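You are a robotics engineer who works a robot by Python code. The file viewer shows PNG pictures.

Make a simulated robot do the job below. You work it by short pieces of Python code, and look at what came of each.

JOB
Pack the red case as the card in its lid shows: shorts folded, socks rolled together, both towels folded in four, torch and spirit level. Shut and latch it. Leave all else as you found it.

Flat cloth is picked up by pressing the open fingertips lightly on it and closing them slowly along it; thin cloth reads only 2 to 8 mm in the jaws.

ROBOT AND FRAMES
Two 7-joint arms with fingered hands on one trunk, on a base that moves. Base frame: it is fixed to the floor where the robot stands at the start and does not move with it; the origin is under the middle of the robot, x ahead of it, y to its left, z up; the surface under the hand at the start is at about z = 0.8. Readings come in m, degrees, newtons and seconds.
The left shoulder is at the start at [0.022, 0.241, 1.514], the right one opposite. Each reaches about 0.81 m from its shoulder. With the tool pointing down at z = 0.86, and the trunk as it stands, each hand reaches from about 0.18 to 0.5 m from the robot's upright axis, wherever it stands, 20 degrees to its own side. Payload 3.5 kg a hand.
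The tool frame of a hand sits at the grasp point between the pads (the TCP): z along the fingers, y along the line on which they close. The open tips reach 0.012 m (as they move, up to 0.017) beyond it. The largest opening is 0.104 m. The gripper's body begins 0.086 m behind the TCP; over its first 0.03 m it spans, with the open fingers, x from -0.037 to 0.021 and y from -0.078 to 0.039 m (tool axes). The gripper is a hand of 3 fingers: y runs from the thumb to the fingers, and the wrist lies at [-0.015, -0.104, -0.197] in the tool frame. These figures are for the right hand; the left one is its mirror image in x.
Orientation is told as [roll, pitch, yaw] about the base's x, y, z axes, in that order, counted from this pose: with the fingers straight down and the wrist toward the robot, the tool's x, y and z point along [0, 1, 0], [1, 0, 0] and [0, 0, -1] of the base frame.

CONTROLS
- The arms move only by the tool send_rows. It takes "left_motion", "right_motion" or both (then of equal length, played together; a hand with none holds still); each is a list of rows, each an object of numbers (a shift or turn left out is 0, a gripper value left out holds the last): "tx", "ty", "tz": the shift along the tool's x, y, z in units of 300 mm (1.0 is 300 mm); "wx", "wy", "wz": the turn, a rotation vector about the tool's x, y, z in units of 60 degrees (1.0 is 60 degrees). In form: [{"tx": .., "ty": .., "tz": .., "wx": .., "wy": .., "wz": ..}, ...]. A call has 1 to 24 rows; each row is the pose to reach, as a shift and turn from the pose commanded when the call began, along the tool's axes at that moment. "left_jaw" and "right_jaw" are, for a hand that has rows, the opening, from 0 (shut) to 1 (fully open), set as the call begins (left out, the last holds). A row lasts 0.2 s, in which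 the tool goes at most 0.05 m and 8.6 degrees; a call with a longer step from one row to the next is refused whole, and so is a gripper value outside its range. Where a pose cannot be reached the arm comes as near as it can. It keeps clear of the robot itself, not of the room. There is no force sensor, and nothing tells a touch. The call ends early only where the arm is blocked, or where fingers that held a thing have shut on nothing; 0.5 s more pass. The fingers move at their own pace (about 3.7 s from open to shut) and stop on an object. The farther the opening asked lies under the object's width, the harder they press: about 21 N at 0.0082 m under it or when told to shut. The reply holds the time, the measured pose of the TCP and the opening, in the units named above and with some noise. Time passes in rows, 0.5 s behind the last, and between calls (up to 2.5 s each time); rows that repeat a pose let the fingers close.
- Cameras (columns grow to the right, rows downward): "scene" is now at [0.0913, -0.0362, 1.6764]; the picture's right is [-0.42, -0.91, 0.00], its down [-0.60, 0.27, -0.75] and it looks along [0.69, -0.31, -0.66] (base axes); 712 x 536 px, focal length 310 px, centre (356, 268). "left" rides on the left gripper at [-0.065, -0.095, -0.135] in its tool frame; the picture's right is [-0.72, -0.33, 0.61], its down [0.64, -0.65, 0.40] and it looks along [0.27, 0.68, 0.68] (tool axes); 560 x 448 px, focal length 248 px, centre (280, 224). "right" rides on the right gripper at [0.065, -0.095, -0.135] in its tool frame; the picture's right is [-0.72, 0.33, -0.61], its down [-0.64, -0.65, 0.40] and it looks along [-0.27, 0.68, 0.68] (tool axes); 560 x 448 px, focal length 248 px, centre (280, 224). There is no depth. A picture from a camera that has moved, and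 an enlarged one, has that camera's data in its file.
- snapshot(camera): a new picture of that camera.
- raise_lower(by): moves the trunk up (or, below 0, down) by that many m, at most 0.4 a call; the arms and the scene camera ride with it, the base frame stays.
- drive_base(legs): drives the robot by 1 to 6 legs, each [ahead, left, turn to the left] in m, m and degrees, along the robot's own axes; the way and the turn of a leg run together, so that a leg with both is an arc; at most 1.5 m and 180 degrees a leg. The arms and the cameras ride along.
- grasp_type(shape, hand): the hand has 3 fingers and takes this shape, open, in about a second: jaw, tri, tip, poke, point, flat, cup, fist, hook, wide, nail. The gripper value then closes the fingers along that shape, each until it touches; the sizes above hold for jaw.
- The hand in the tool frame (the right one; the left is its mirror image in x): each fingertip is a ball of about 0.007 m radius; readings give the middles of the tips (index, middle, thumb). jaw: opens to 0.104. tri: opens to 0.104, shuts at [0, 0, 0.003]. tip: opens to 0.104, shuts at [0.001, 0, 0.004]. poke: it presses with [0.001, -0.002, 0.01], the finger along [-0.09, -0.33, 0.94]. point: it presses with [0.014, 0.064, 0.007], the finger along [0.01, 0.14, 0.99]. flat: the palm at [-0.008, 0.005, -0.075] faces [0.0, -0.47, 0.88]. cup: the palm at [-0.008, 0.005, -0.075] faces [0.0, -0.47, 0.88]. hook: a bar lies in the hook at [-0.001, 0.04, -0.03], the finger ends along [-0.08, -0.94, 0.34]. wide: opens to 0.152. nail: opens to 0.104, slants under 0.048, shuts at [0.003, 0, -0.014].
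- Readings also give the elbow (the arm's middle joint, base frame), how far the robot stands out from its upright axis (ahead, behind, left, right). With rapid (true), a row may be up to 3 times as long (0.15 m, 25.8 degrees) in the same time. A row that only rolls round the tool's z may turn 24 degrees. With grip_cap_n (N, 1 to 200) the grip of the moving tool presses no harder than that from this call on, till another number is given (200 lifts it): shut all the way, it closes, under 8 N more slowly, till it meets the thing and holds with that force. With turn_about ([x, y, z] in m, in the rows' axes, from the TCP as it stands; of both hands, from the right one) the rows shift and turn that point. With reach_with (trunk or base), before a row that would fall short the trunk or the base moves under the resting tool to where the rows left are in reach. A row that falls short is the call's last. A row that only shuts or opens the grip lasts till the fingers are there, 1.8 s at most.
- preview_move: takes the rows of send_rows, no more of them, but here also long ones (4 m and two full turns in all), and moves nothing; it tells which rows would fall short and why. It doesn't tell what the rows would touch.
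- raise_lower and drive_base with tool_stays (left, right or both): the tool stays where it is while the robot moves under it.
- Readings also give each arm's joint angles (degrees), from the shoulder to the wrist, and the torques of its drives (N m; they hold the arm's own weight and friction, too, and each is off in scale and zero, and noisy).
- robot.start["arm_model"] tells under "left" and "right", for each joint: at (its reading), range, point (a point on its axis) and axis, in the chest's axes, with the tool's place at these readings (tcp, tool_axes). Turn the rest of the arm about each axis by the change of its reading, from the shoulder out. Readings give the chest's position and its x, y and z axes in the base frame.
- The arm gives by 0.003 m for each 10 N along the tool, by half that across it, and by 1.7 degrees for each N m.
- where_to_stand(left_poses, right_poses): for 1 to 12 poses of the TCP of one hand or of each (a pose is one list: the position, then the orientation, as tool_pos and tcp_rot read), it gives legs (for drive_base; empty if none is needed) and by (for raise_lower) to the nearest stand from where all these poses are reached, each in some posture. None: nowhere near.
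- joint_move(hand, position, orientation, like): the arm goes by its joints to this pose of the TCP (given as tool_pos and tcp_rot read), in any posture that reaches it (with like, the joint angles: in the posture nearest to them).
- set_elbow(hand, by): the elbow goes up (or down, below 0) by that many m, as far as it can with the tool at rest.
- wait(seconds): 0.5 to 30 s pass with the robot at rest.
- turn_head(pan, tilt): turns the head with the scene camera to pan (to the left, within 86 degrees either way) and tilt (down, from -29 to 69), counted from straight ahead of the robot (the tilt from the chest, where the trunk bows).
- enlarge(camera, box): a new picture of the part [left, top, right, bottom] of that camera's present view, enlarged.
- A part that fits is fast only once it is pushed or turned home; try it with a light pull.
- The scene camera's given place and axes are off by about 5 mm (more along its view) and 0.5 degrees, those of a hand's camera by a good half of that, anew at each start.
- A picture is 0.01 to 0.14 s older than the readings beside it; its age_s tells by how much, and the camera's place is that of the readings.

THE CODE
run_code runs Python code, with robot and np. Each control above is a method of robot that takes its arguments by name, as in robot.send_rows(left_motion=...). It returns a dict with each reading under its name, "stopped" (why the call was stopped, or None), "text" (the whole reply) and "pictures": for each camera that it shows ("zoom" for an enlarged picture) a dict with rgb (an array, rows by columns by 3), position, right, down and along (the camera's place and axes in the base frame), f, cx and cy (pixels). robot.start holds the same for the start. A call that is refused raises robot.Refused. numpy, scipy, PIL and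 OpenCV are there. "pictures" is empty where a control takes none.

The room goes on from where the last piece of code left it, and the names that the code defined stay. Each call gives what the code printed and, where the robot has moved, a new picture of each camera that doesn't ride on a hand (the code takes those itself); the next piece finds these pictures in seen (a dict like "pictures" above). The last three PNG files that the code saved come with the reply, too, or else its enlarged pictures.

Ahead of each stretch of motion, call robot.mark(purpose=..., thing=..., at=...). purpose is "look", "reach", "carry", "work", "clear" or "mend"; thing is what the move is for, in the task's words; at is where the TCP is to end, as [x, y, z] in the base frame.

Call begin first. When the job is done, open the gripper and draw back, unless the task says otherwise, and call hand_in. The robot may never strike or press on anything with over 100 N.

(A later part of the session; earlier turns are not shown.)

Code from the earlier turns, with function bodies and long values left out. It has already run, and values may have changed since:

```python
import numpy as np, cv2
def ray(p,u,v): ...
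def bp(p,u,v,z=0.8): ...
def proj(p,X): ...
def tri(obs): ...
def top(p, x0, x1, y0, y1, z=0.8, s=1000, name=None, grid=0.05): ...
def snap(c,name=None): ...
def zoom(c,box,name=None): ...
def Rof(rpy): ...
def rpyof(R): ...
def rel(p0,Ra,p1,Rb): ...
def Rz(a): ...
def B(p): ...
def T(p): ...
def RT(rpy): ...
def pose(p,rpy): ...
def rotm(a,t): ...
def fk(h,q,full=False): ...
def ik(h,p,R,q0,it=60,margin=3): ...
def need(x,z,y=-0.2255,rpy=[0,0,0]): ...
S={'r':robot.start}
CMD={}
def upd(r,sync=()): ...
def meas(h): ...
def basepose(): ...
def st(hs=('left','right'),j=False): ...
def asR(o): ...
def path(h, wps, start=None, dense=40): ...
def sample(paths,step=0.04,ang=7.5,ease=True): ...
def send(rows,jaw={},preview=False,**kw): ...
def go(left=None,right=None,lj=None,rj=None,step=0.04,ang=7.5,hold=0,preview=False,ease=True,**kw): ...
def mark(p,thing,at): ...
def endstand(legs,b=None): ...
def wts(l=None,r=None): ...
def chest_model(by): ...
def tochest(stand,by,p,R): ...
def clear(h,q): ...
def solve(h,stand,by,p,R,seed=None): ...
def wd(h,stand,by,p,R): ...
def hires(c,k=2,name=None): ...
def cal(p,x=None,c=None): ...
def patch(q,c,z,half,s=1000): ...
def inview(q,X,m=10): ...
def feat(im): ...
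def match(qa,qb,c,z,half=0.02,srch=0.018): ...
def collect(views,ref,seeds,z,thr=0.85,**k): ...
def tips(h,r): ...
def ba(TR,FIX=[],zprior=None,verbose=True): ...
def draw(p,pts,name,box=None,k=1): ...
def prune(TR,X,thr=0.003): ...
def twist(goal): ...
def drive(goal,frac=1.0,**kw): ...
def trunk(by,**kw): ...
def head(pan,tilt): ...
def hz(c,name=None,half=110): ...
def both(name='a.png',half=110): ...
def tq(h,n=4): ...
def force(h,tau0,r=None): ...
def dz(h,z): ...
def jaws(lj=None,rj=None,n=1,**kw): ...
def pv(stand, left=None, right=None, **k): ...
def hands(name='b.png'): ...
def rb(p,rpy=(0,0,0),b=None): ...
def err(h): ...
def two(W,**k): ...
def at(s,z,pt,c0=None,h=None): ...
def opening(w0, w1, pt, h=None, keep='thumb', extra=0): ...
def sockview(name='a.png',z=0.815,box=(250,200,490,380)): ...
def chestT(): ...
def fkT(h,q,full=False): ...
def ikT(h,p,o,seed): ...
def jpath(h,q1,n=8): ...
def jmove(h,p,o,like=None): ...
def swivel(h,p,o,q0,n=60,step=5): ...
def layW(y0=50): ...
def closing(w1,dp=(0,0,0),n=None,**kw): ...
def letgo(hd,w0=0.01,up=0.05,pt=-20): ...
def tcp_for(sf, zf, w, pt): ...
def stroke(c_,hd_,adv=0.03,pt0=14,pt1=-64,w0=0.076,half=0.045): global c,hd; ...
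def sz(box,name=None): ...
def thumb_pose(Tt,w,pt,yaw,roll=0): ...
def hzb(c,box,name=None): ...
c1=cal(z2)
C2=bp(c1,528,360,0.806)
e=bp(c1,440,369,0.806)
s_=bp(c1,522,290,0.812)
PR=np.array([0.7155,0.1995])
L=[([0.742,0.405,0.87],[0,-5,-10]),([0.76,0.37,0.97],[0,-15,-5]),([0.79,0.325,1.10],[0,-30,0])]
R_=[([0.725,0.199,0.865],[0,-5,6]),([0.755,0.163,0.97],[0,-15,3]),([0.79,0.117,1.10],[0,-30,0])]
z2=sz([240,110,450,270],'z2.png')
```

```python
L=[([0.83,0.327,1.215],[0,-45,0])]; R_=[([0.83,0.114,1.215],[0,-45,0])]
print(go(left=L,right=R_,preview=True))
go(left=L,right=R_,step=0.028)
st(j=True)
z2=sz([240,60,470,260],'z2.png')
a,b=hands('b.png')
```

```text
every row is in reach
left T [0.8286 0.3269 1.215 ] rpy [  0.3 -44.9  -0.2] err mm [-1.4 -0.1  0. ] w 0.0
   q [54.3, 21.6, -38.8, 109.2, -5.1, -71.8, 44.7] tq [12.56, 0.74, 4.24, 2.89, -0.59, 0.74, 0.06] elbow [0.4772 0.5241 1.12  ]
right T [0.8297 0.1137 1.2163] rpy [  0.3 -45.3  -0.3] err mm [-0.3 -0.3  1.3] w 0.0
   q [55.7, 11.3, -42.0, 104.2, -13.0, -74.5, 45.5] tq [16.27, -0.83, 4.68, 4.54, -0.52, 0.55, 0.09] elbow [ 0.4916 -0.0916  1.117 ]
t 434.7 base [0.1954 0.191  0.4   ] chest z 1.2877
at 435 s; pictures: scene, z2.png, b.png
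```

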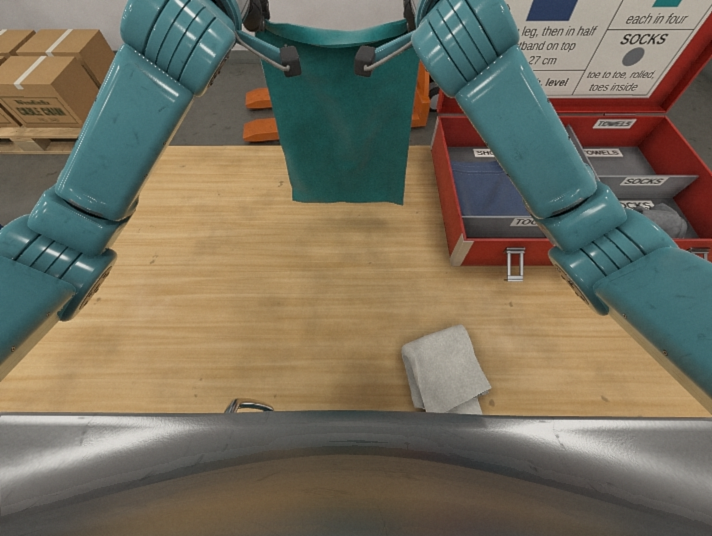

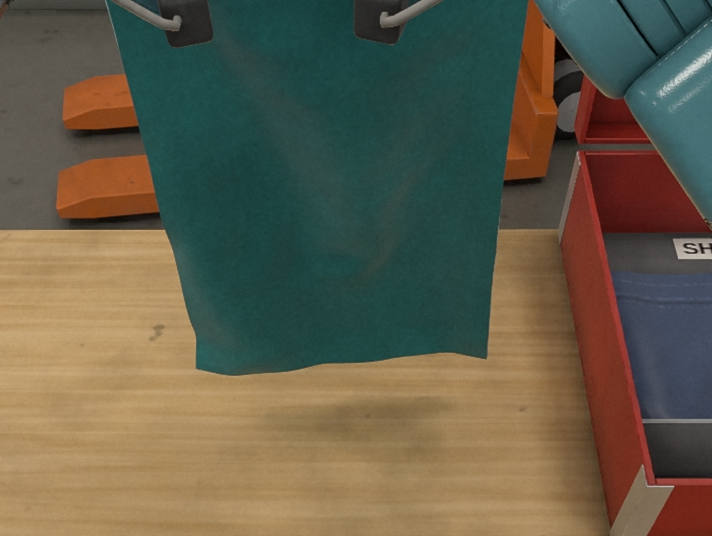

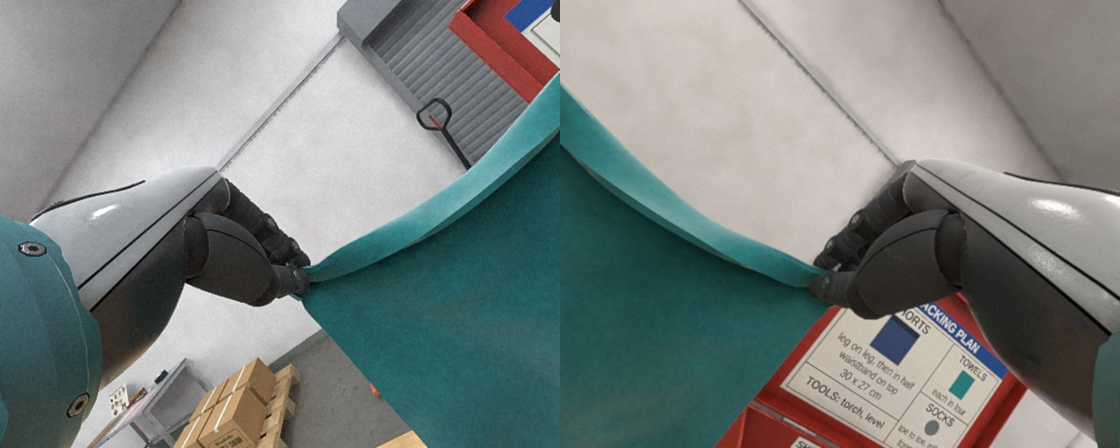

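```python
c1=cal(z2)
def bpu(c,x,y,u):
    p1=bp(c,x,y,0.8); p2=bp(c,x,y,1.0); return p1+(p2-p1)*(u-p1[0])/(p2[0]-p1[0])
for u in (0.83,0.845,0.86): print(u,bpu(c1,197,368,u),bpu(c1,487,358,u),bpu(c1,350,363,u))
prof=[(0.94,1.20,-48),(0.96,1.175,-48),(0.935,1.158,-47),(0.87,1.125,-45),(0.78,1.05,-42),(0.69,0.96,-40),(0.62,0.885,-40),(0.575,0.84,-40),(0.555,0.828,-40)]
L=[([u,0.333,z],[0,pt,0]) for u,z,pt in prof]; R_=[([u,0.117,z],[0,pt,0]) for u,z,pt in prof]
print(go(left=L,right=R_,preview=True))
```

```text
0.83 [0.83   0.3391 0.8539] [0.83   0.0816 0.8683] [0.83   0.202  0.8612]
0.845 [0.845  0.3435 0.8377] [0.845  0.0786 0.8526] [0.845  0.2024 0.8453]
0.86 [0.86   0.3479 0.8216] [0.86   0.0756 0.8368] [0.86   0.2029 0.8293]
every row is in reach
at 437 s; pictures: scene
```

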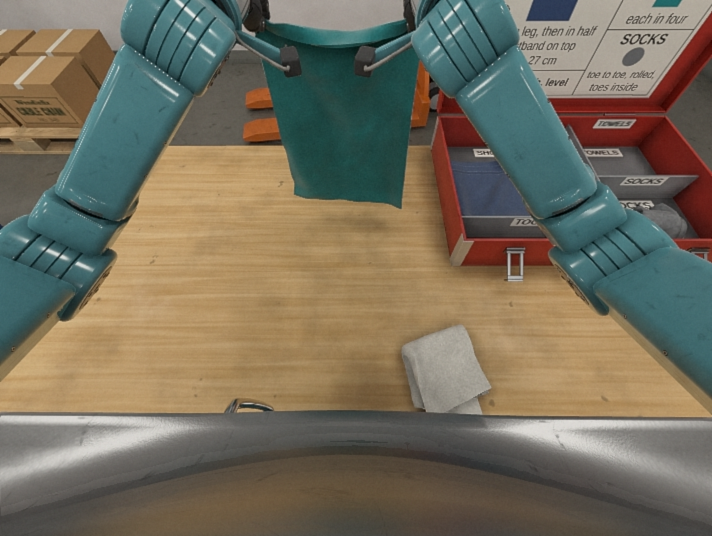

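```python
prof=[(0.93,1.205,-48,0.25),(0.955,1.178,-48,0.26),(0.93,1.16,-47,0.262),(0.865,1.127,-45,0.265),(0.78,1.055,-42,0.265),(0.69,0.965,-40,0.265),(0.62,0.89,-38,0.265),(0.575,0.843,-37,0.265),(0.552,0.827,-37,0.265)]
L=[([u,v+0.108,z],[0,pt,0]) for u,z,pt,v in prof]; R_=[([u,v-0.108,z],[0,pt,0]) for u,z,pt,v in prof]
t=go(left=L,right=R_,preview=True); print(t)
if 'every row' in t:
    mark('work','teal towel',[0.552,0.265,0.827])
    go(left=L,right=R_,step=0.025)
    st(j=True)
    z2=sz([210,150,450,340],'z2.png')
    a,b=both('b.png',half=170)
```

```text
every row is in reach
left T [0.551  0.3729 0.8272] rpy [ -0.2 -37.2   0.1] err mm [-1.  -0.1  0.2] w 0.0
   q [-17.6, 31.0, -39.2, 109.5, -76.4, -43.5, 98.1] tq [1.24, 2.12, 1.08, 4.89, -0.42, -0.06, -0.01] elbow [0.1639 0.5696 1.029 ]
right T [0.5517 0.1564 0.8273] rpy [  0.1 -37.1   0. ] err mm [-0.3 -0.6  0.3] w 0.0
   q [7.5, 17.9, -74.1, 97.7, -67.8, -71.9, 94.1] tq [3.74, -3.28, 1.24, 6.44, -0.51, -0.04, 0.03] elbow [ 0.2687 -0.1179  0.991 ]
t 445.9 base [0.1954 0.191  0.4   ] chest z 1.2872
at 446 s; pictures: scene, z2.png, b.png
```

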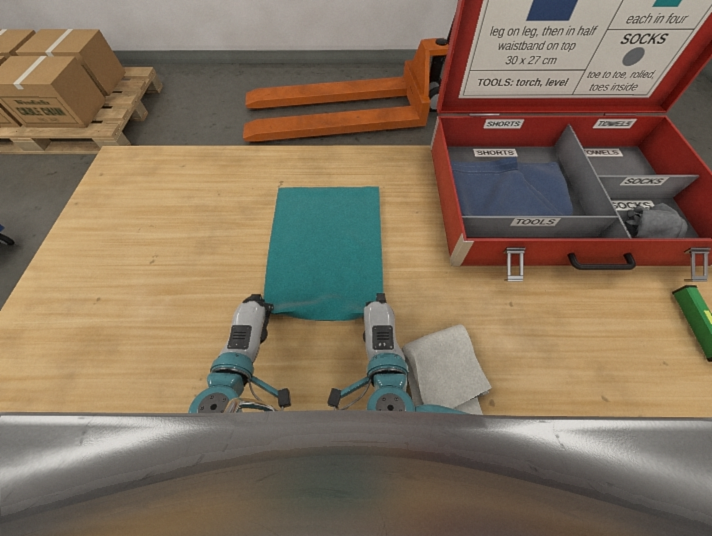

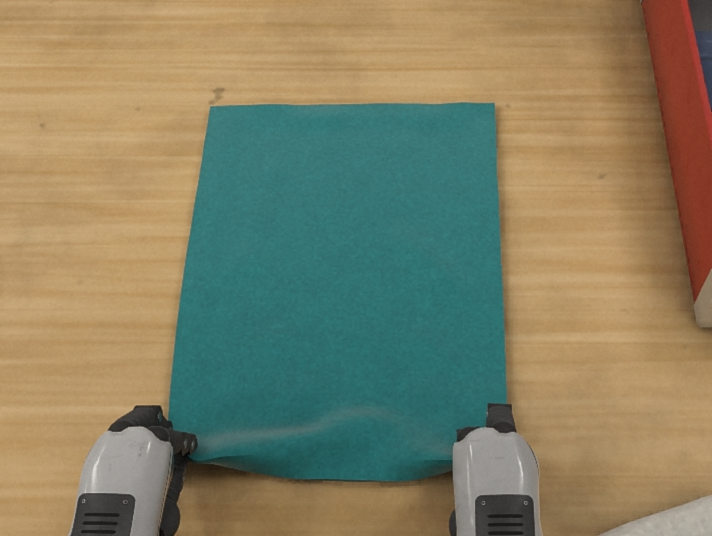

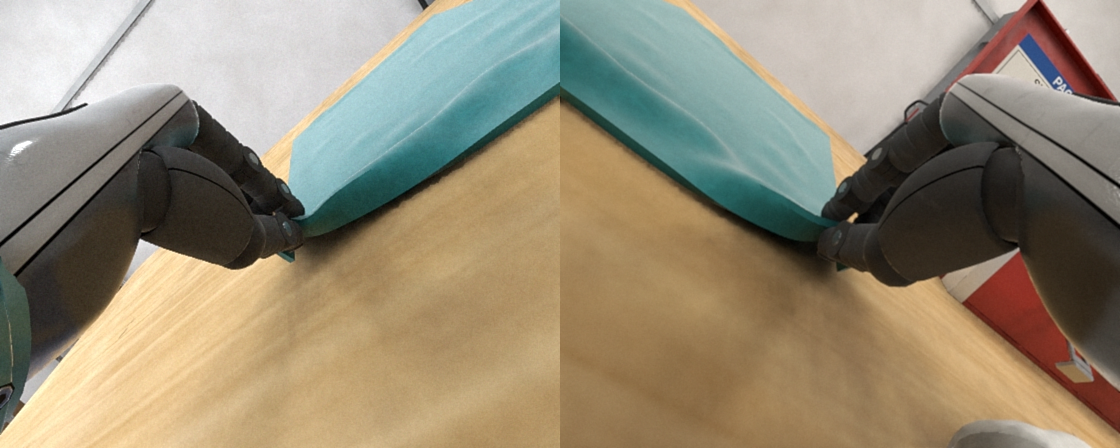

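```python
mark('clear','teal towel',[0.60,0.265,0.90])
rows={h:[(CMD[h][0]+np.array([-0.001*i,0,0.0007*i]),CMD[h][1]) for i in range(1,6)] for h in('left','right')}
send(rows,{'left':0.03,'right':0.03})
L=[([0.522,0.373,0.842],[0,-32,0]),([0.53,0.385,0.885],[0,-20,0]),([0.57,0.40,0.91],[0,-10,0])]
R_=[([0.522,0.157,0.842],[0,-32,0]),([0.53,0.145,0.885],[0,-20,0]),([0.57,0.125,0.91],[0,-10,0])]
go(left=L,right=R_,lj=0.04,rj=0.04,step=0.025)
st()
z2=sz([210,150,450,340],'z2.png')
top(cal(z2),0.48,0.96,0.05,0.48,z=0.805,s=2000,name='t.png',grid=0.05)
```

```text
left T [0.5271 0.3823 0.8751] rpy [ -0.1 -22.7   0.1] err mm [-42.9 -17.7 -34.9] w 0.0384
right T [0.5246 0.1516 0.8595] rpy [  0.1 -27.7   0.1] err mm [-45.4  26.6 -50.5] w 0.0397
t 448.4 base [0.1954 0.191  0.4   ] chest z 1.2872
at 448 s; pictures: scene, z2.png, t.png
```

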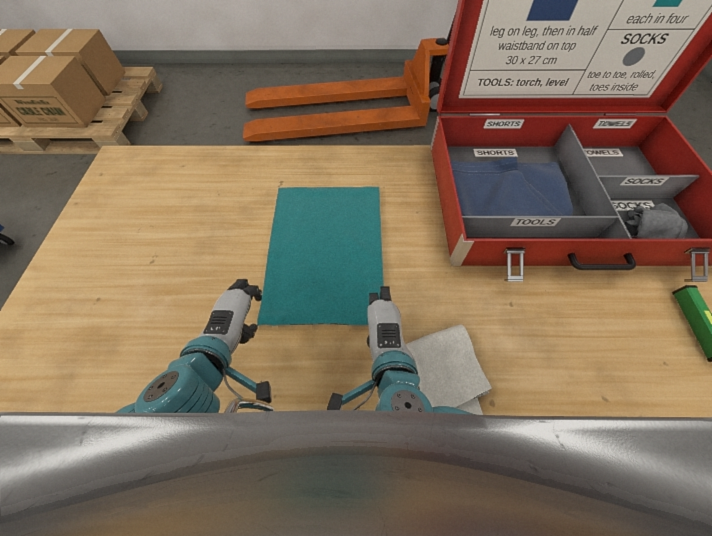

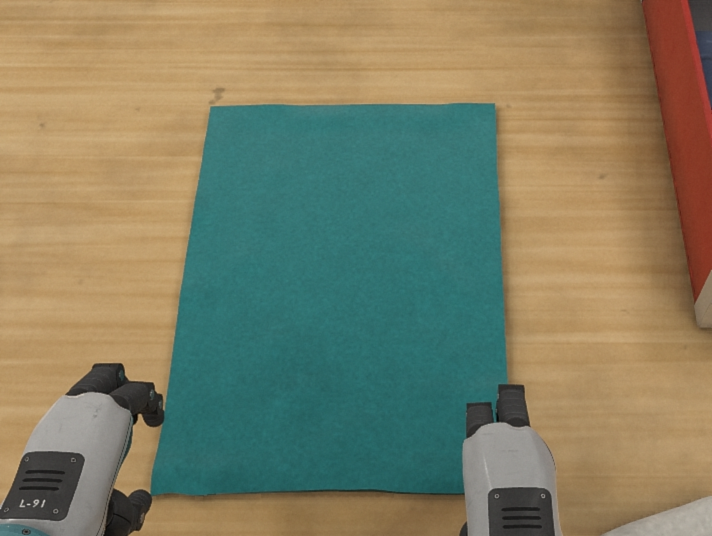

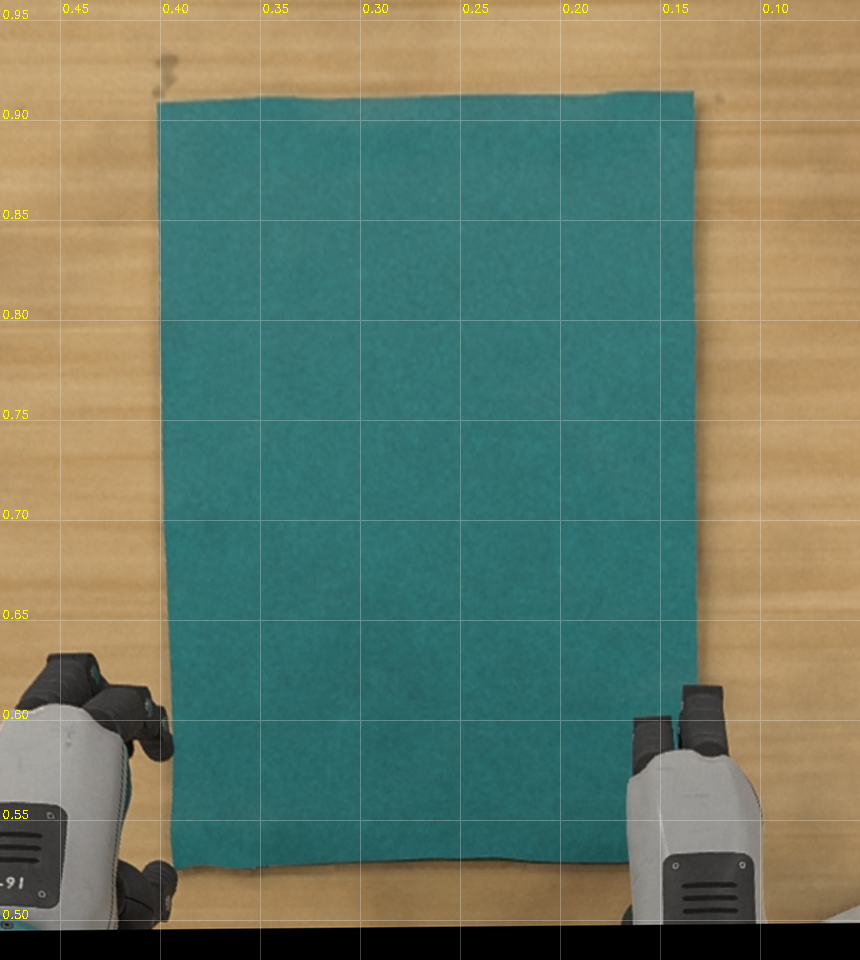

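```python
def send(rows,jaw={},preview=False,**kw):
    N=len(next(iter(rows.values()))); nch=int(np.ceil(N/24)); per=int(np.ceil(N/nch)); 
    if preview:
        k=np.unique(np.round(np.linspace(0,N-1,min(N,24))).astype(int))
        a={h+'_motion':[rel(*CMD[h],*L[i]) for i in k] for h,L in rows.items()}
        t=robot.preview_move(**a)['text']; return '\n'.join(l for l in t.split('\n') if 'fingertips' not in l)
    for s in range(0,N,per):
        a={h+'_motion':[rel(*CMD[h],*x) for x in L[s:s+per]] for h,L in rows.items()}
        for h,w in jaw.items():
            if w is not None and h in rows: a[h+'_jaw']=float(np.clip(w/0.104,0,1))
        r=robot.send_rows(**a,**kw); upd(r)
        for h,L in rows.items(): CMD[h]=L[s:s+per][-1]
        bad=[(k,r[k]) for k in r if 'short' in k or 'reach' in k or 'block' in k]
        if r['stopped'] or bad:
            print('!!',r['stopped'],bad); upd(r,tuple(rows)); return False
    return True
upd(S['r'],('left','right'))
PL=np.array([0.718,0.365]); PR=np.array([0.7215,0.165])
mark('reach','teal towel',[0.72,0.265,0.813])
L=[([0.60,0.375,0.885],[0,-12,0]),([*PL,0.86],[0,0,0]),([*PL,0.822],[0,0,0])]
R_=[([0.60,0.158,0.88],[0,-15,0]),([*PR,0.86],[0,0,0]),([*PR,0.822],[0,0,0])]
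t=go(left=L,right=R_,preview=True); print(t)
if 'every row' in t and go(left=L,right=R_,step=0.03):
    go(left=dz('left',0.8112),right=dz('right',0.8112),step=0.005)
st()
a,b=both('a.png',half=130)
```

```text
every row is in reach
left T [0.7187 0.3646 0.8144] rpy [ 0.2 -0.5 -0.1] err mm [ 0.7 -0.4  3.2] w 0.0389
right T [0.7216 0.1654 0.814 ] rpy [-0.1 -0.1 -0.2] err mm [0.1 0.4 2.8] w 0.0399
t 451.5 base [0.1953 0.1911 0.4   ] chest z 1.288
at 452 s; pictures: scene, a.png
```

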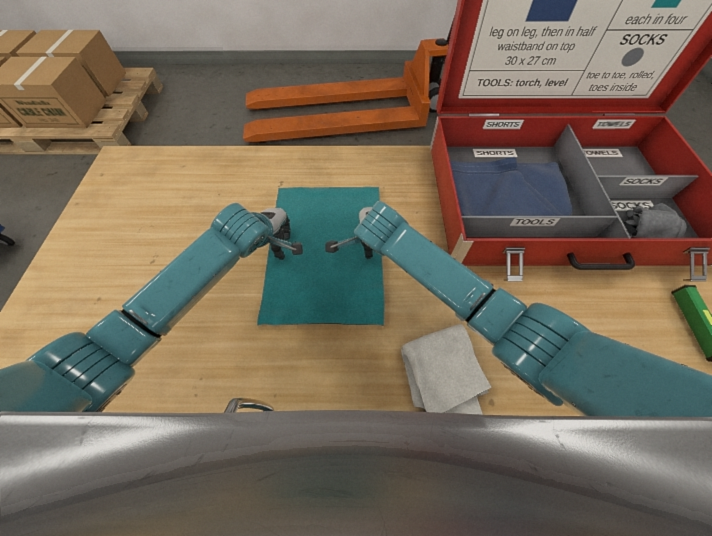

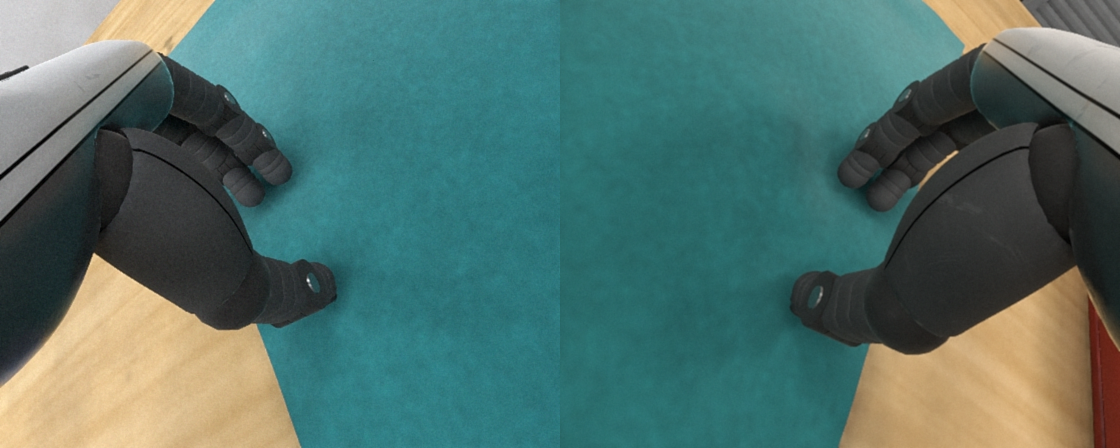

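```python
mark('work','teal towel',[0.72,0.265,0.813])
rows={h:[(CMD[h][0]+[0,0,0.0006],CMD[h][1])]*9 for h in('left','right')}
send(rows,{'left':0,'right':0},grip_cap_n=16)
st()
a,b=both('a.png',half=130)
z2=sz([210,150,450,340],'z2.png')
top(cal(z2),0.48,0.96,0.05,0.48,z=0.805,s=2000,name='t.png',grid=0.05)
```

```text
left T [0.7184 0.3647 0.815 ] rpy [ 0.2 -0.5 -0.1] err mm [ 0.4 -0.3  3.2] w 0.0
right T [0.7217 0.167  0.8146] rpy [ 0.1  0.  -0.2] err mm [0.2 2.  2.8] w 0.0
t 455.5 base [0.1954 0.191  0.4   ] chest z 1.2878
at 456 s; pictures: scene, a.png, z2.png, t.png
```

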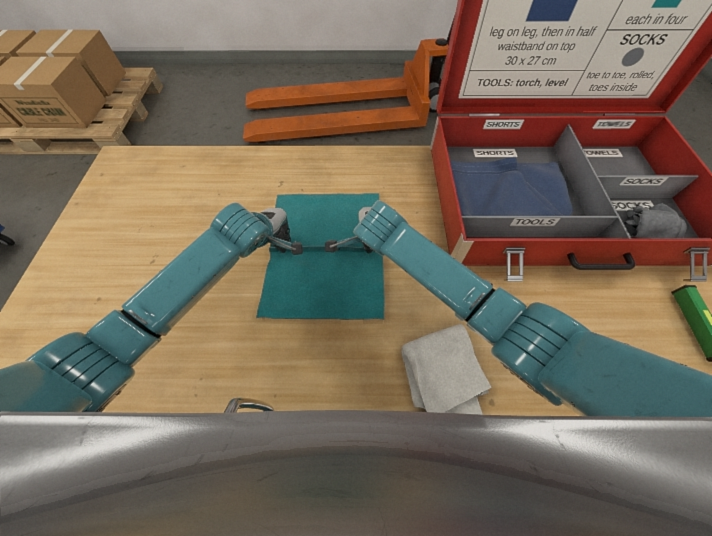

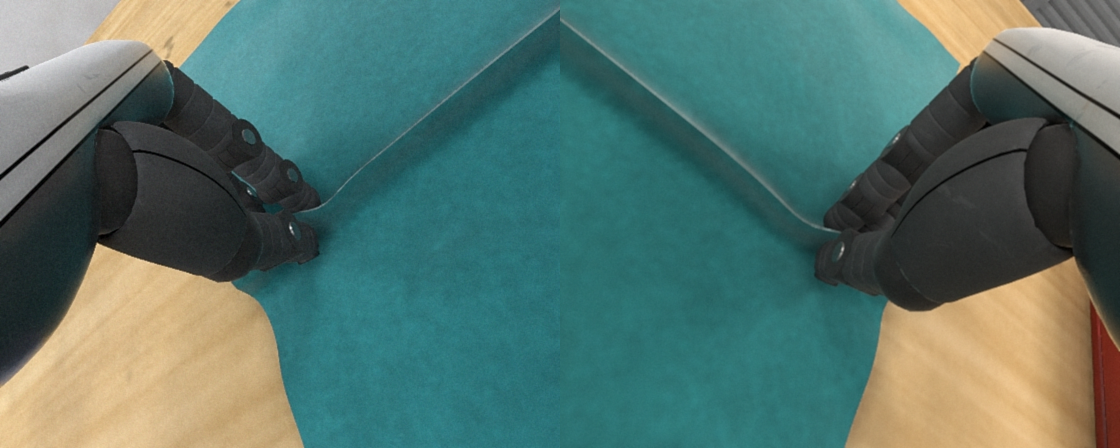

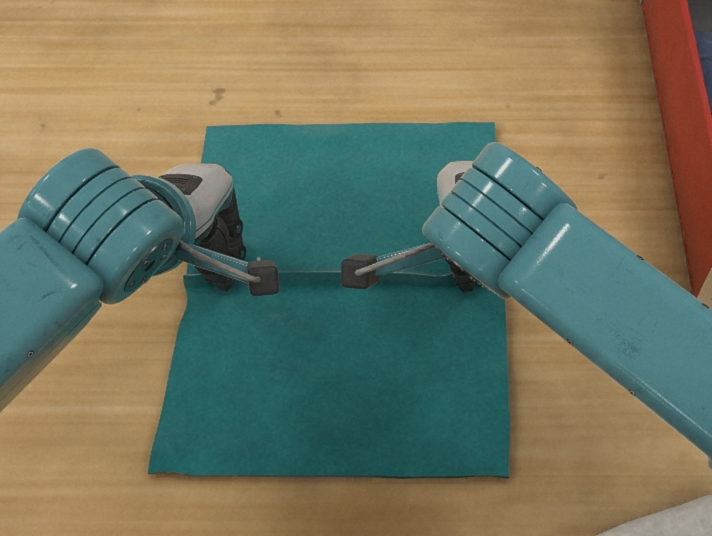

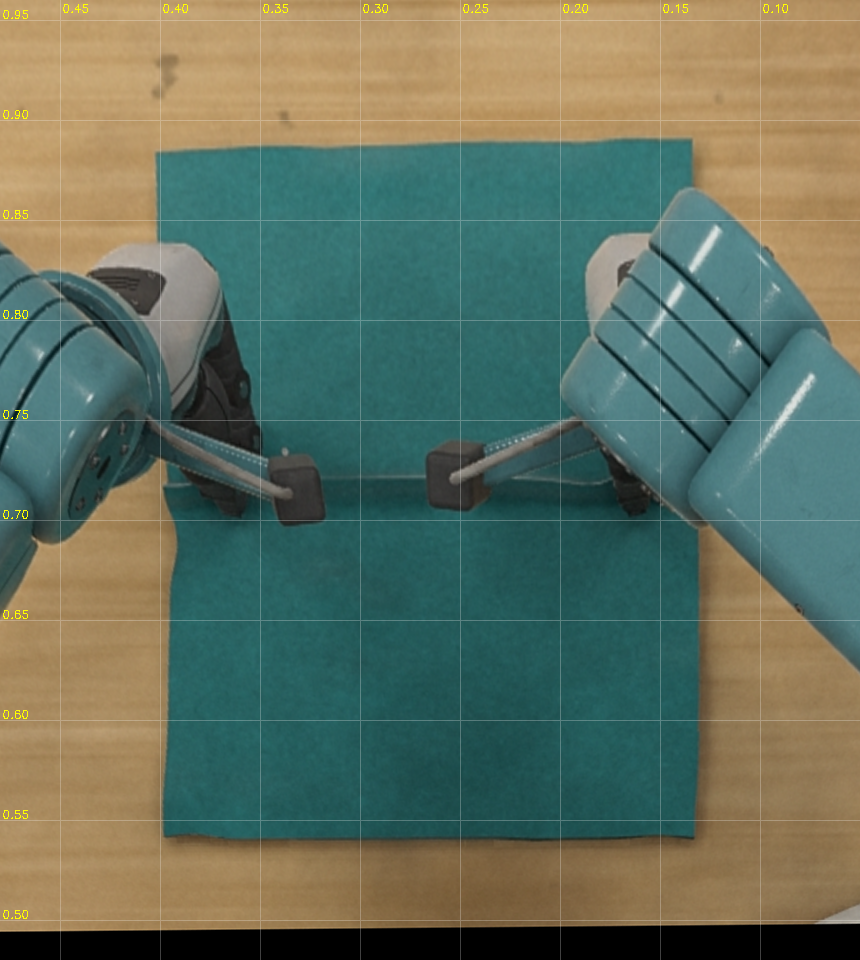

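```python
L=[([0.718,0.365,0.90],[0,0,0]),([0.73,0.36,0.98],[0,-5,0]),([0.77,0.35,1.02],[0,-12,0])]
R_=[([0.7215,0.165,0.90],[0,0,0]),([0.732,0.16,0.98],[0,-5,0]),([0.77,0.15,1.02],[0,-12,0])]
go(left=L,right=R_,step=0.022)
st()
a,b=both('a.png',half=170)
z2=sz([230,110,430,270],'z2.png')
```

```text
left T [0.7698 0.3495 1.0204] rpy [  0.1 -12.2  -0.4] err mm [-0.2 -0.5  0.4] w 0.0
right T [0.7706 0.1499 1.0191] rpy [ -0.1 -11.7  -0.2] err mm [ 0.6 -0.1 -0.9] w 0.0
t 458.3 base [0.1954 0.191  0.4   ] chest z 1.288
at 459 s; pictures: scene, a.png, z2.png
```

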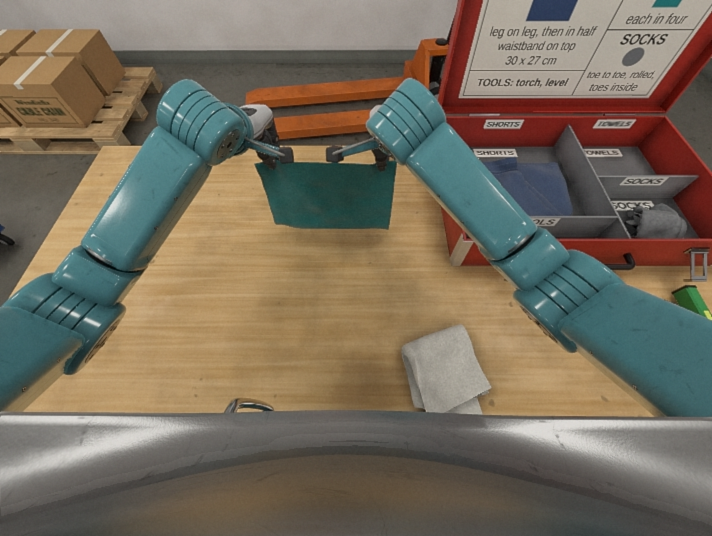

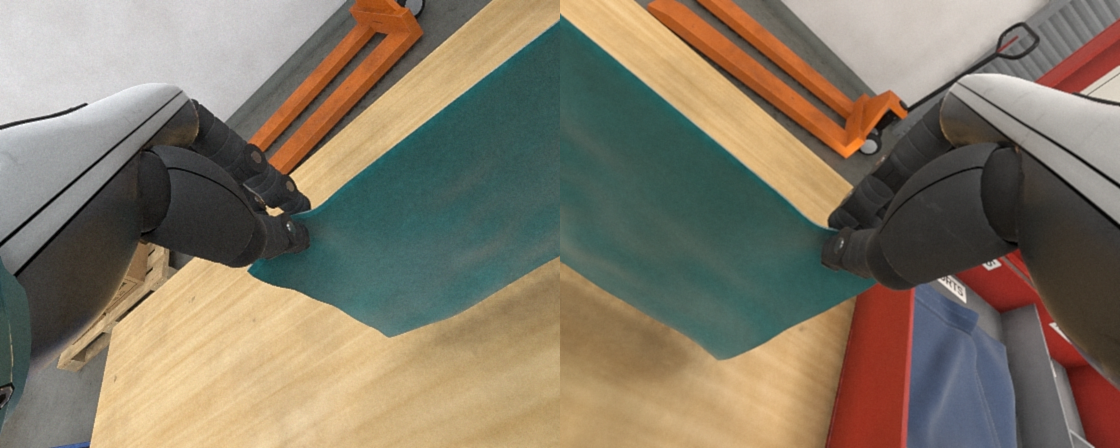

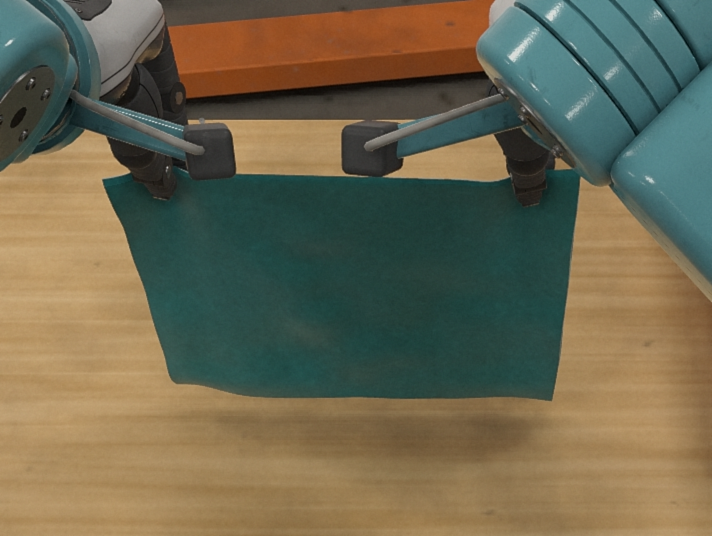

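```python
prof=[(0.805,1.008,-15),(0.79,0.992,-15),(0.74,0.972,-18),(0.68,0.925,-24),(0.615,0.862,-31),(0.578,0.828,-35)]
L=[([u,0.35,z],[0,pt,0]) for u,z,pt in prof]; R_=[([u,0.15,z],[0,pt,0]) for u,z,pt in prof]
t=go(left=L+[([0.548,0.35,0.84],[0,-30,0]),([0.56,0.36,0.89],[0,-15,0])],right=R_+[([0.548,0.15,0.84],[0,-30,0]),([0.56,0.14,0.89],[0,-15,0])],preview=True); print(t)
go(left=L,right=R_,step=0.02)
st(j=True)
a,b=both('a.png',half=170)
z2=sz([220,190,440,340],'z2.png')
```

```text
every row is in reach
left T [0.5783 0.3498 0.8276] rpy [ -0.2 -35.3  -0.1] err mm [ 0.3 -0.2 -0.4] w 0.0
   q [-12.2, 26.8, -40.1, 107.9, -67.9, -42.9, 88.7] tq [1.7, 1.75, 1.39, 4.97, -0.55, -0.11, 0.0] elbow [0.1851 0.5489 1.014 ]
right T [0.5773 0.1506 0.8277] rpy [  0.  -34.5  -0.3] err mm [-0.7  0.6 -0.3] w 0.0
   q [7.5, 17.1, -68.0, 98.0, -63.2, -67.1, 89.5] tq [4.38, -2.64, 1.72, 6.16, -0.47, -0.14, -0.05] elbow [ 0.2714 -0.1144  0.991 ]
t 463.9 base [0.1954 0.191  0.4   ] chest z 1.2876
at 464 s; pictures: scene, a.png, z2.png
```

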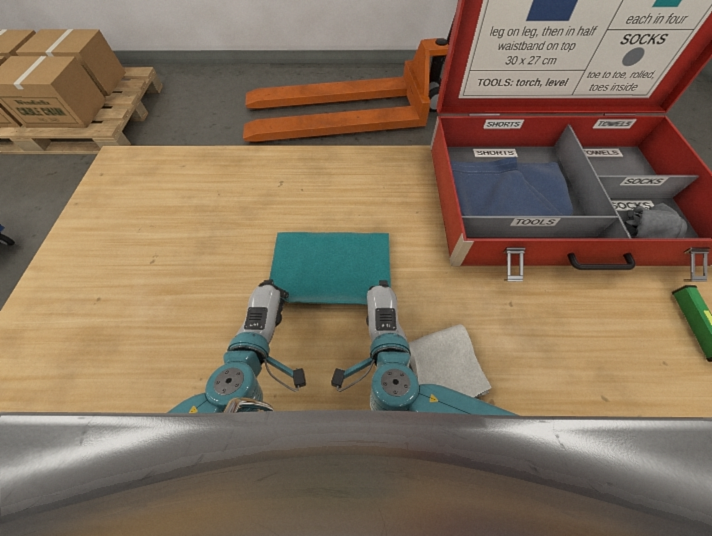

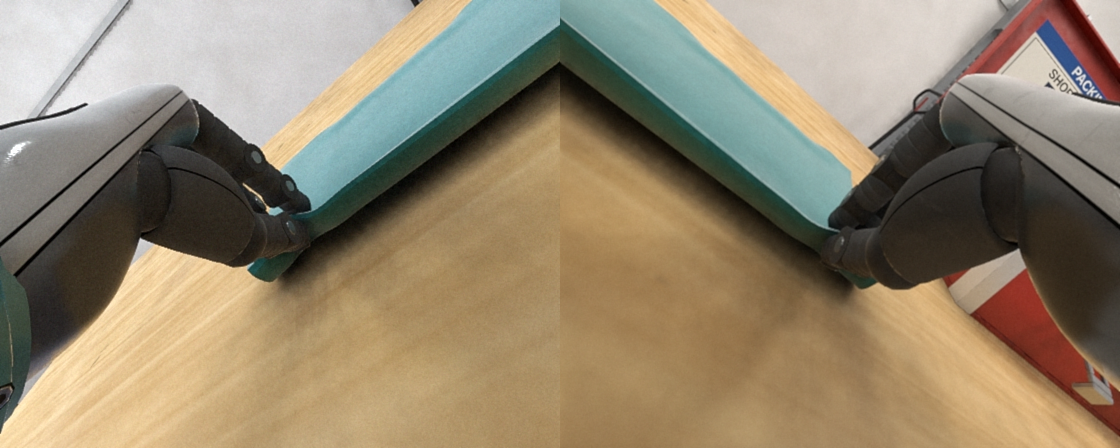

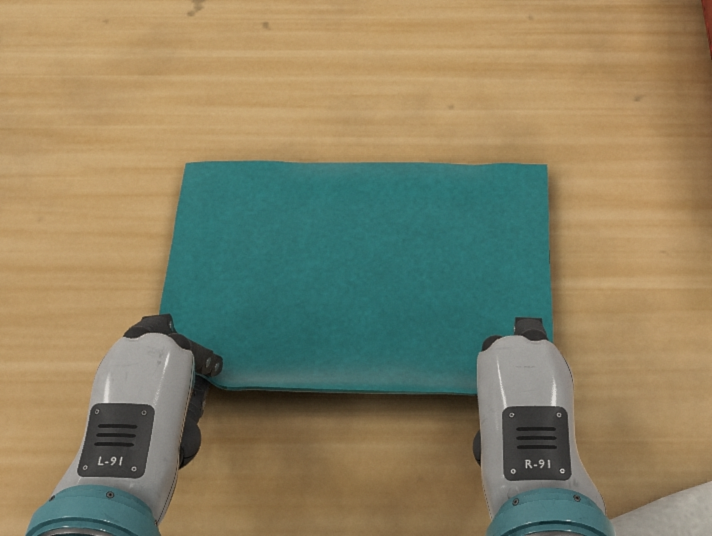

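```python
mark('clear','teal towel',[0.58,0.25,0.90])
rows={h:[(CMD[h][0]+np.array([-0.001*i,0,0.0007*i]),CMD[h][1]) for i in range(1,6)] for h in('left','right')}
send(rows,{'left':0.03,'right':0.03})
go(left=[([0.548,0.35,0.84],[0,-30,0]),([0.555,0.37,0.88],[0,-15,-5]),([0.60,0.43,0.905],[0,-8,-25])],right=[([0.548,0.15,0.84],[0,-30,0]),([0.555,0.13,0.88],[0,-15,5]),([0.575,0.09,0.905],[0,-8,25])],step=0.028)
st(j=True)
z2=sz([220,190,440,340],'z2.png')
top(cal(z2),0.52,0.80,0.07,0.43,z=0.808,s=2500,name='t.png',grid=0.05)
a,b=hands('b.png')
```

```text
left T [0.6003 0.4298 0.9049] rpy [  0.2  -8.1 -25.1] err mm [ 0.3 -0.2 -0.1] w 0.0315
   q [13.8, 62.7, -41.1, 123.8, 26.6, -43.1, 35.3] tq [5.45, 6.84, 4.48, 3.25, -0.25, 0.48, 0.06] elbow [0.2899 0.6895 1.137 ]
right T [0.5749 0.0902 0.905 ] rpy [-0.1 -7.6 24.6] err mm [-0.1  0.2  0. ] w 0.0307
   q [22.3, 39.5, -56.5, 128.1, 6.9, -67.8, 44.8] tq [7.4, 2.24, 4.63, 5.47, -0.31, 0.28, 0.06] elbow [ 0.3364 -0.2249  1.056 ]
t 467.2 base [0.1953 0.1911 0.4   ] chest z 1.2878
at 467 s; pictures: scene, z2.png, t.png, b.png
```

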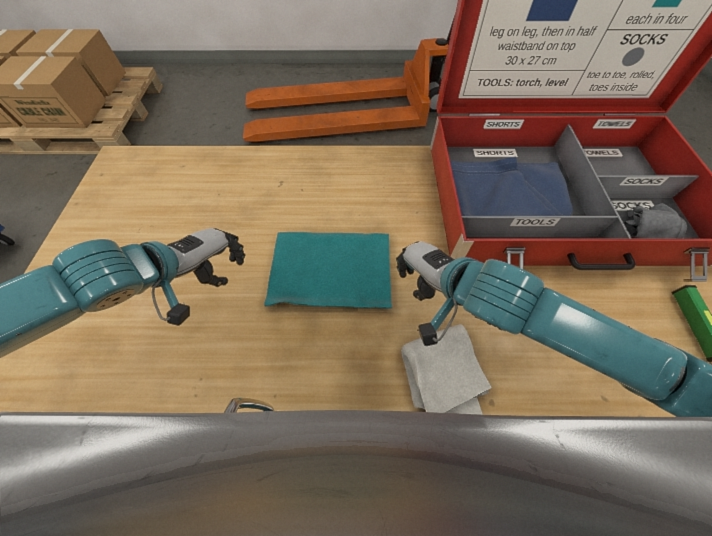

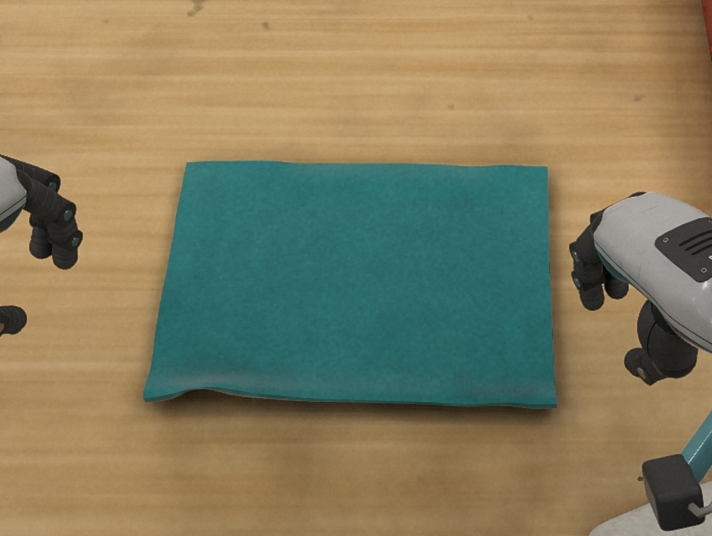

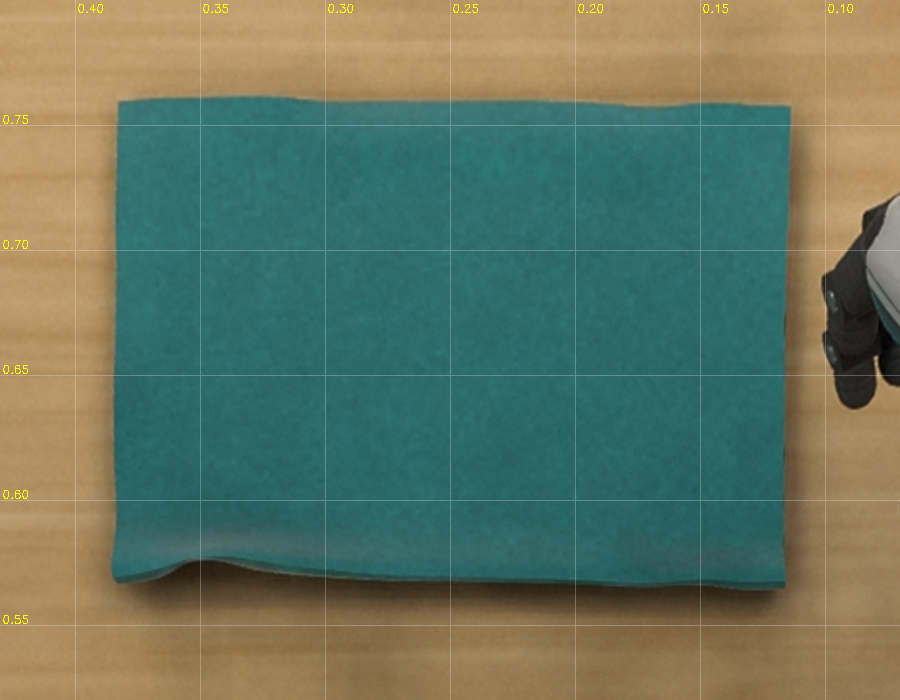

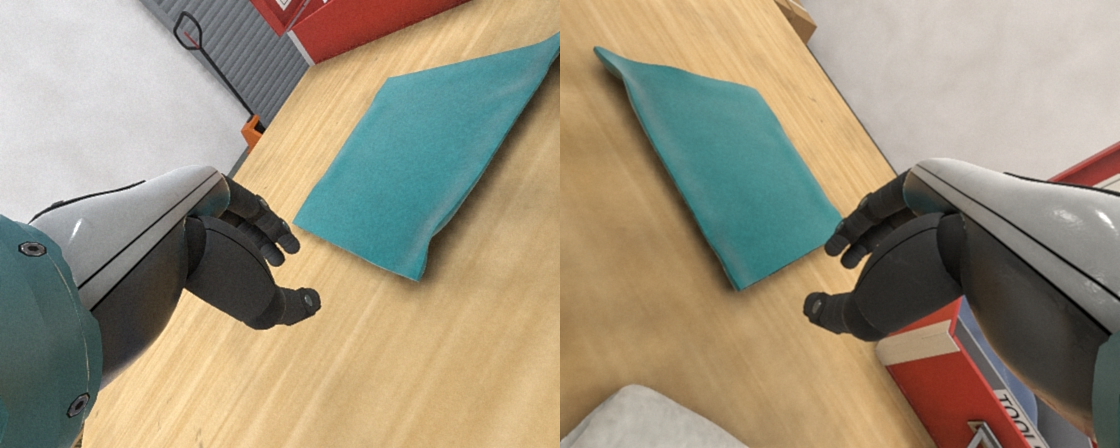

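```python
b0=basepose()
for by in (-0.226,-0.30):
  for name,h,p,o in [('L pinch','left',[0.722,0.25,0.813],[0,0,-90]),('R pinch','right',[0.595,0.25,0.813],[0,0,90]),('L up','left',[0.722,0.19,0.95],[0,0,-90]),('R up','right',[0.595,0.19,0.95],[0,0,90]),
                   ('L end','left',[0.722,0.34,0.83],[0,-30,-90]),('R end','right',[0.595,0.34,0.83],[0,30,90])]:
    q,d=solve(h,b0,by,p,o); print(by,name,None if q is None else np.round(q),round(d,3))
```

```text
-0.226 L pinch [ 58.   5. -60.  31.  88. -61. -84.] 0.575
-0.226 R pinch [ 24.  -8. -29.  74.  35. -76. -63.] 0.5
-0.226 L up [ 63.   8. -56.  58.  78. -72. -55.] 0.535
-0.226 R up [  27.   -3.  -22.  101.   40. -102.  -51.] 0.416
-0.226 L end None 0.609
-0.226 R end None 0.59
-0.3 L pinch [ 59.  16. -58.  62.  81. -68. -62.] 0.528
-0.3 R pinch [ 26.  -8. -29.  91.  34. -89. -53.] 0.449
-0.3 L up [ 68.  11. -51.  71.  77. -81. -44.] 0.505
-0.3 R up [  41.    7.  -32.  110.   56. -102.  -30.] 0.382
-0.3 L end [  53.   26.  -47.   46.  119.  -77. -100.] 0.557
-0.3 R end None 0.554
at 467 s; pictures: none, as the robot has not moved
```

```python
by=-0.30
for name,h,p,o in [('L start','left',[0.722,0.11,0.95],[0,0,-90]),('R start','right',[0.595,0.11,0.95],[0,0,90]),
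                   ('L end','left',[0.722,0.25,0.83],[0,-30,-90]),('R end','right',[0.595,0.25,0.83],[0,30,90]),('R end20','right',[0.595,0.25,0.83],[0,20,90]),
                   ('L end neg','left',[0.722,0.16,0.83],[0,25,-90]),('R end neg','right',[0.595,0.16,0.83],[0,-30,90])]:
    q,d=solve(h,b0,by,p,o); print(by,name,None if q is None else np.round(q),round(d,3))
mark('reach','teal towel',[0.66,0.25,0.815])
trunk(-0.074,tool_stays='both')
st(j=True)
PL=np.array([0.721,0.2495]); PR=np.array([0.596,0.2495])
L=[([0.68,0.34,0.895],[0,-3,-65]),([*PL,0.86],[0,0,-90]),([*PL,0.825],[0,0,-90])]
R_=[([0.585,0.17,0.895],[0,-3,65]),([*PR,0.86],[0,0,90]),([*PR,0.825],[0,0,90])]
print(go(left=L,right=R_,preview=True))
```

```text
-0.3 L start [ 71.  -2. -53.  59.  72. -77. -43.] 0.533
-0.3 R start [  37.   16.  -23.  115.   64. -106.  -36.] 0.361
-0.3 L end [ 54.  20. -53.  51. 118. -66. -93.] 0.549
-0.3 R end [  36.  -20.  -38.   76.    9. -106.  -44.] 0.493
-0.3 R end20 [  30.  -20.  -30.   84.   10. -104.  -51.] 0.471
-0.3 L end neg [ 69. -13. -61.  35.  55. -78. -49.] 0.57
-0.3 R end neg [ 15.  -2.  -1.  94.  65. -93. -78.] 0.439
left T [0.6002 0.4297 0.9049] rpy [  0.1  -8.1 -25.1] err mm [0. 0. 0.] w 0.0315
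right T [0.575  0.0908 0.905 ] rpy [-0.1 -7.6 24.6] err mm [0. 0. 0.] w 0.0307
t 469.1 base [0.1953 0.1911 0.4   ] chest z 1.2164
[]
left T [0.6002 0.4297 0.9049] rpy [  0.1  -8.1 -25.1] err mm [0. 0. 0.] w 0.0315
   q [19.5, 71.5, -36.6, 136.2, 33.7, -50.2, 40.0] tq [4.92, 7.23, 4.39, 2.35, -0.28, 0.6, -0.01] elbow [0.3065 0.7106 1.11  ]
right T [0.575  0.0908 0.905 ] rpy [-0.1 -7.6 24.6] err mm [0. 0. 0.] w 0.0307
   q [29.4, 39.0, -52.6, 140.5, 13.5, -82.9, 44.5] tq [7.76, 3.17, 4.28, 4.48, -0.28, 0.44, 0.02] elbow [ 0.3725 -0.2232  0.991 ]
t 469.1 base [0.1953 0.1911 0.4   ] chest z 1.2164
every row is in reach
at 469 s; pictures: scene
```

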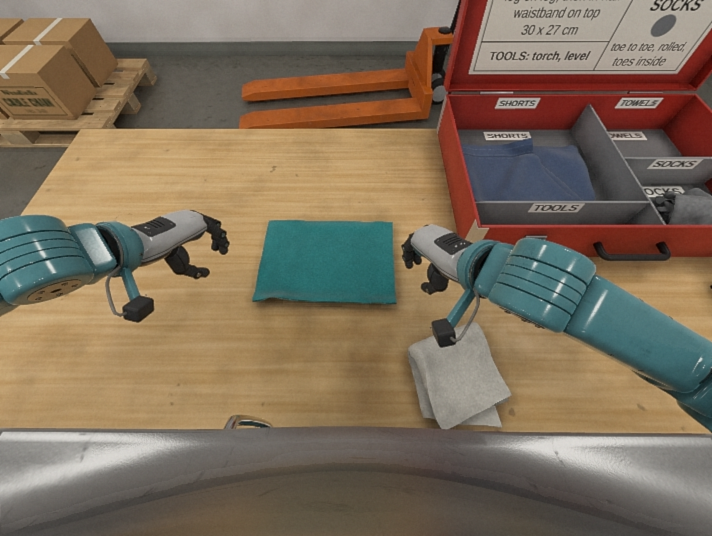

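```python
if go(left=L,right=R_,lj=0.052,rj=0.052,step=0.035):
    go(left=dz('left',0.8135),right=dz('right',0.8135),step=0.005)
st(j=True)
a,b=both('a.png',half=150)
z2=sz([220,190,440,340],'z2.png')
```

```text
left T [0.7212 0.249  0.817 ] rpy [  0.4  -0.2 -90. ] err mm [ 0.2 -0.5  3.5] w 0.0521
   q [58.6, 18.3, -59.0, 64.2, 82.5, -66.6, -61.0] tq [10.26, 1.04, 2.63, 2.26, -0.01, 0.11, -0.02] elbow [0.499  0.5013 1.044 ]
right T [0.5954 0.2502 0.8168] rpy [-0.3 -0.4 90.3] err mm [-0.6  0.7  3.3] w 0.0514
   q [51.9, 14.8, -69.9, 90.6, 63.2, -60.7, -28.0] tq [11.37, -1.7, 3.66, 3.4, 0.04, 0.02, 0.01] elbow [ 0.4782 -0.1021  1.01  ]
t 472.7 base [0.1954 0.191  0.4   ] chest z 1.2165
at 473 s; pictures: scene, a.png, z2.png
```

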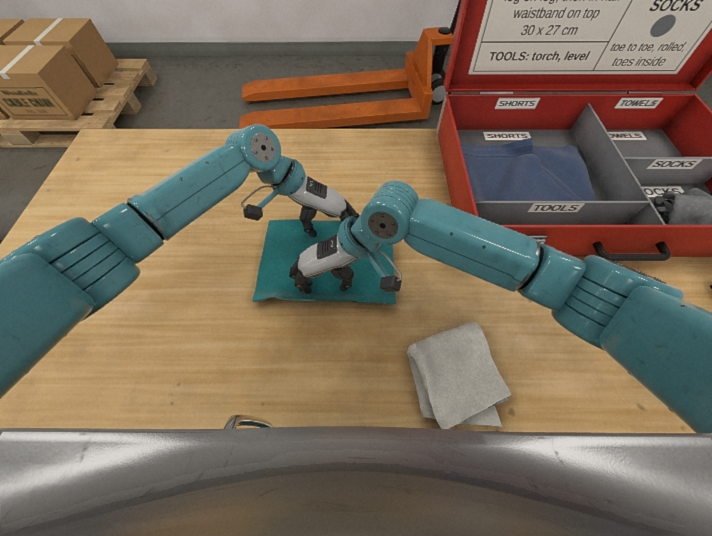

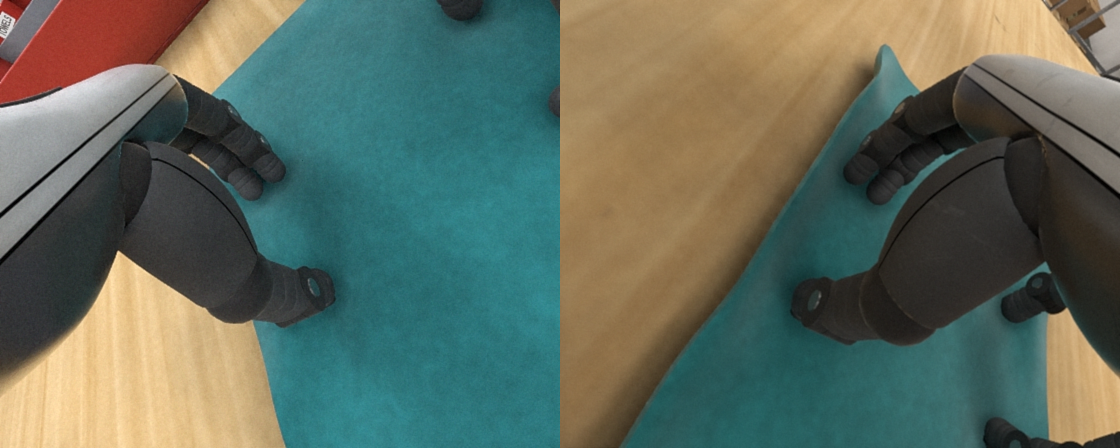

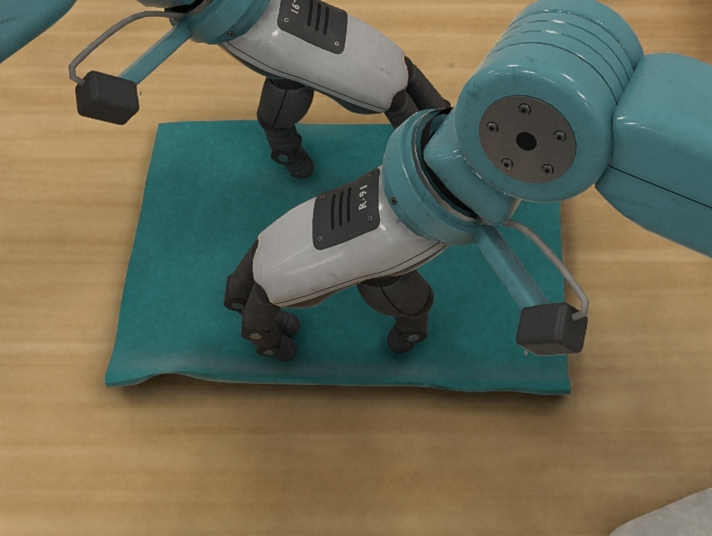

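```python
mark('work','teal towel',[0.66,0.25,0.815])
rows={}
for h in('left','right'):
    p0,R0=CMD[h]; rows[h]=[(p0+[0,0,0.001]+R0[:,1]*0.004*np.clip((i-5)/5,0,1),R0) for i in range(12)]
send(rows,{'left':0,'right':0},grip_cap_n=18)
st()
a,b=both('a.png',half=150)
z2=sz([220,190,440,340],'z2.png')
```

```text
left T [0.721  0.2461 0.8181] rpy [  0.4  -0.1 -89.9] err mm [-0.   0.6  3.6] w 0.004
right T [0.5961 0.2534 0.8186] rpy [-0.4 -0.2 90.3] err mm [ 0.1 -0.1  4.1] w 0.0
t 477.9 base [0.1954 0.191  0.4   ] chest z 1.2164
at 478 s; pictures: scene, a.png, z2.png
```

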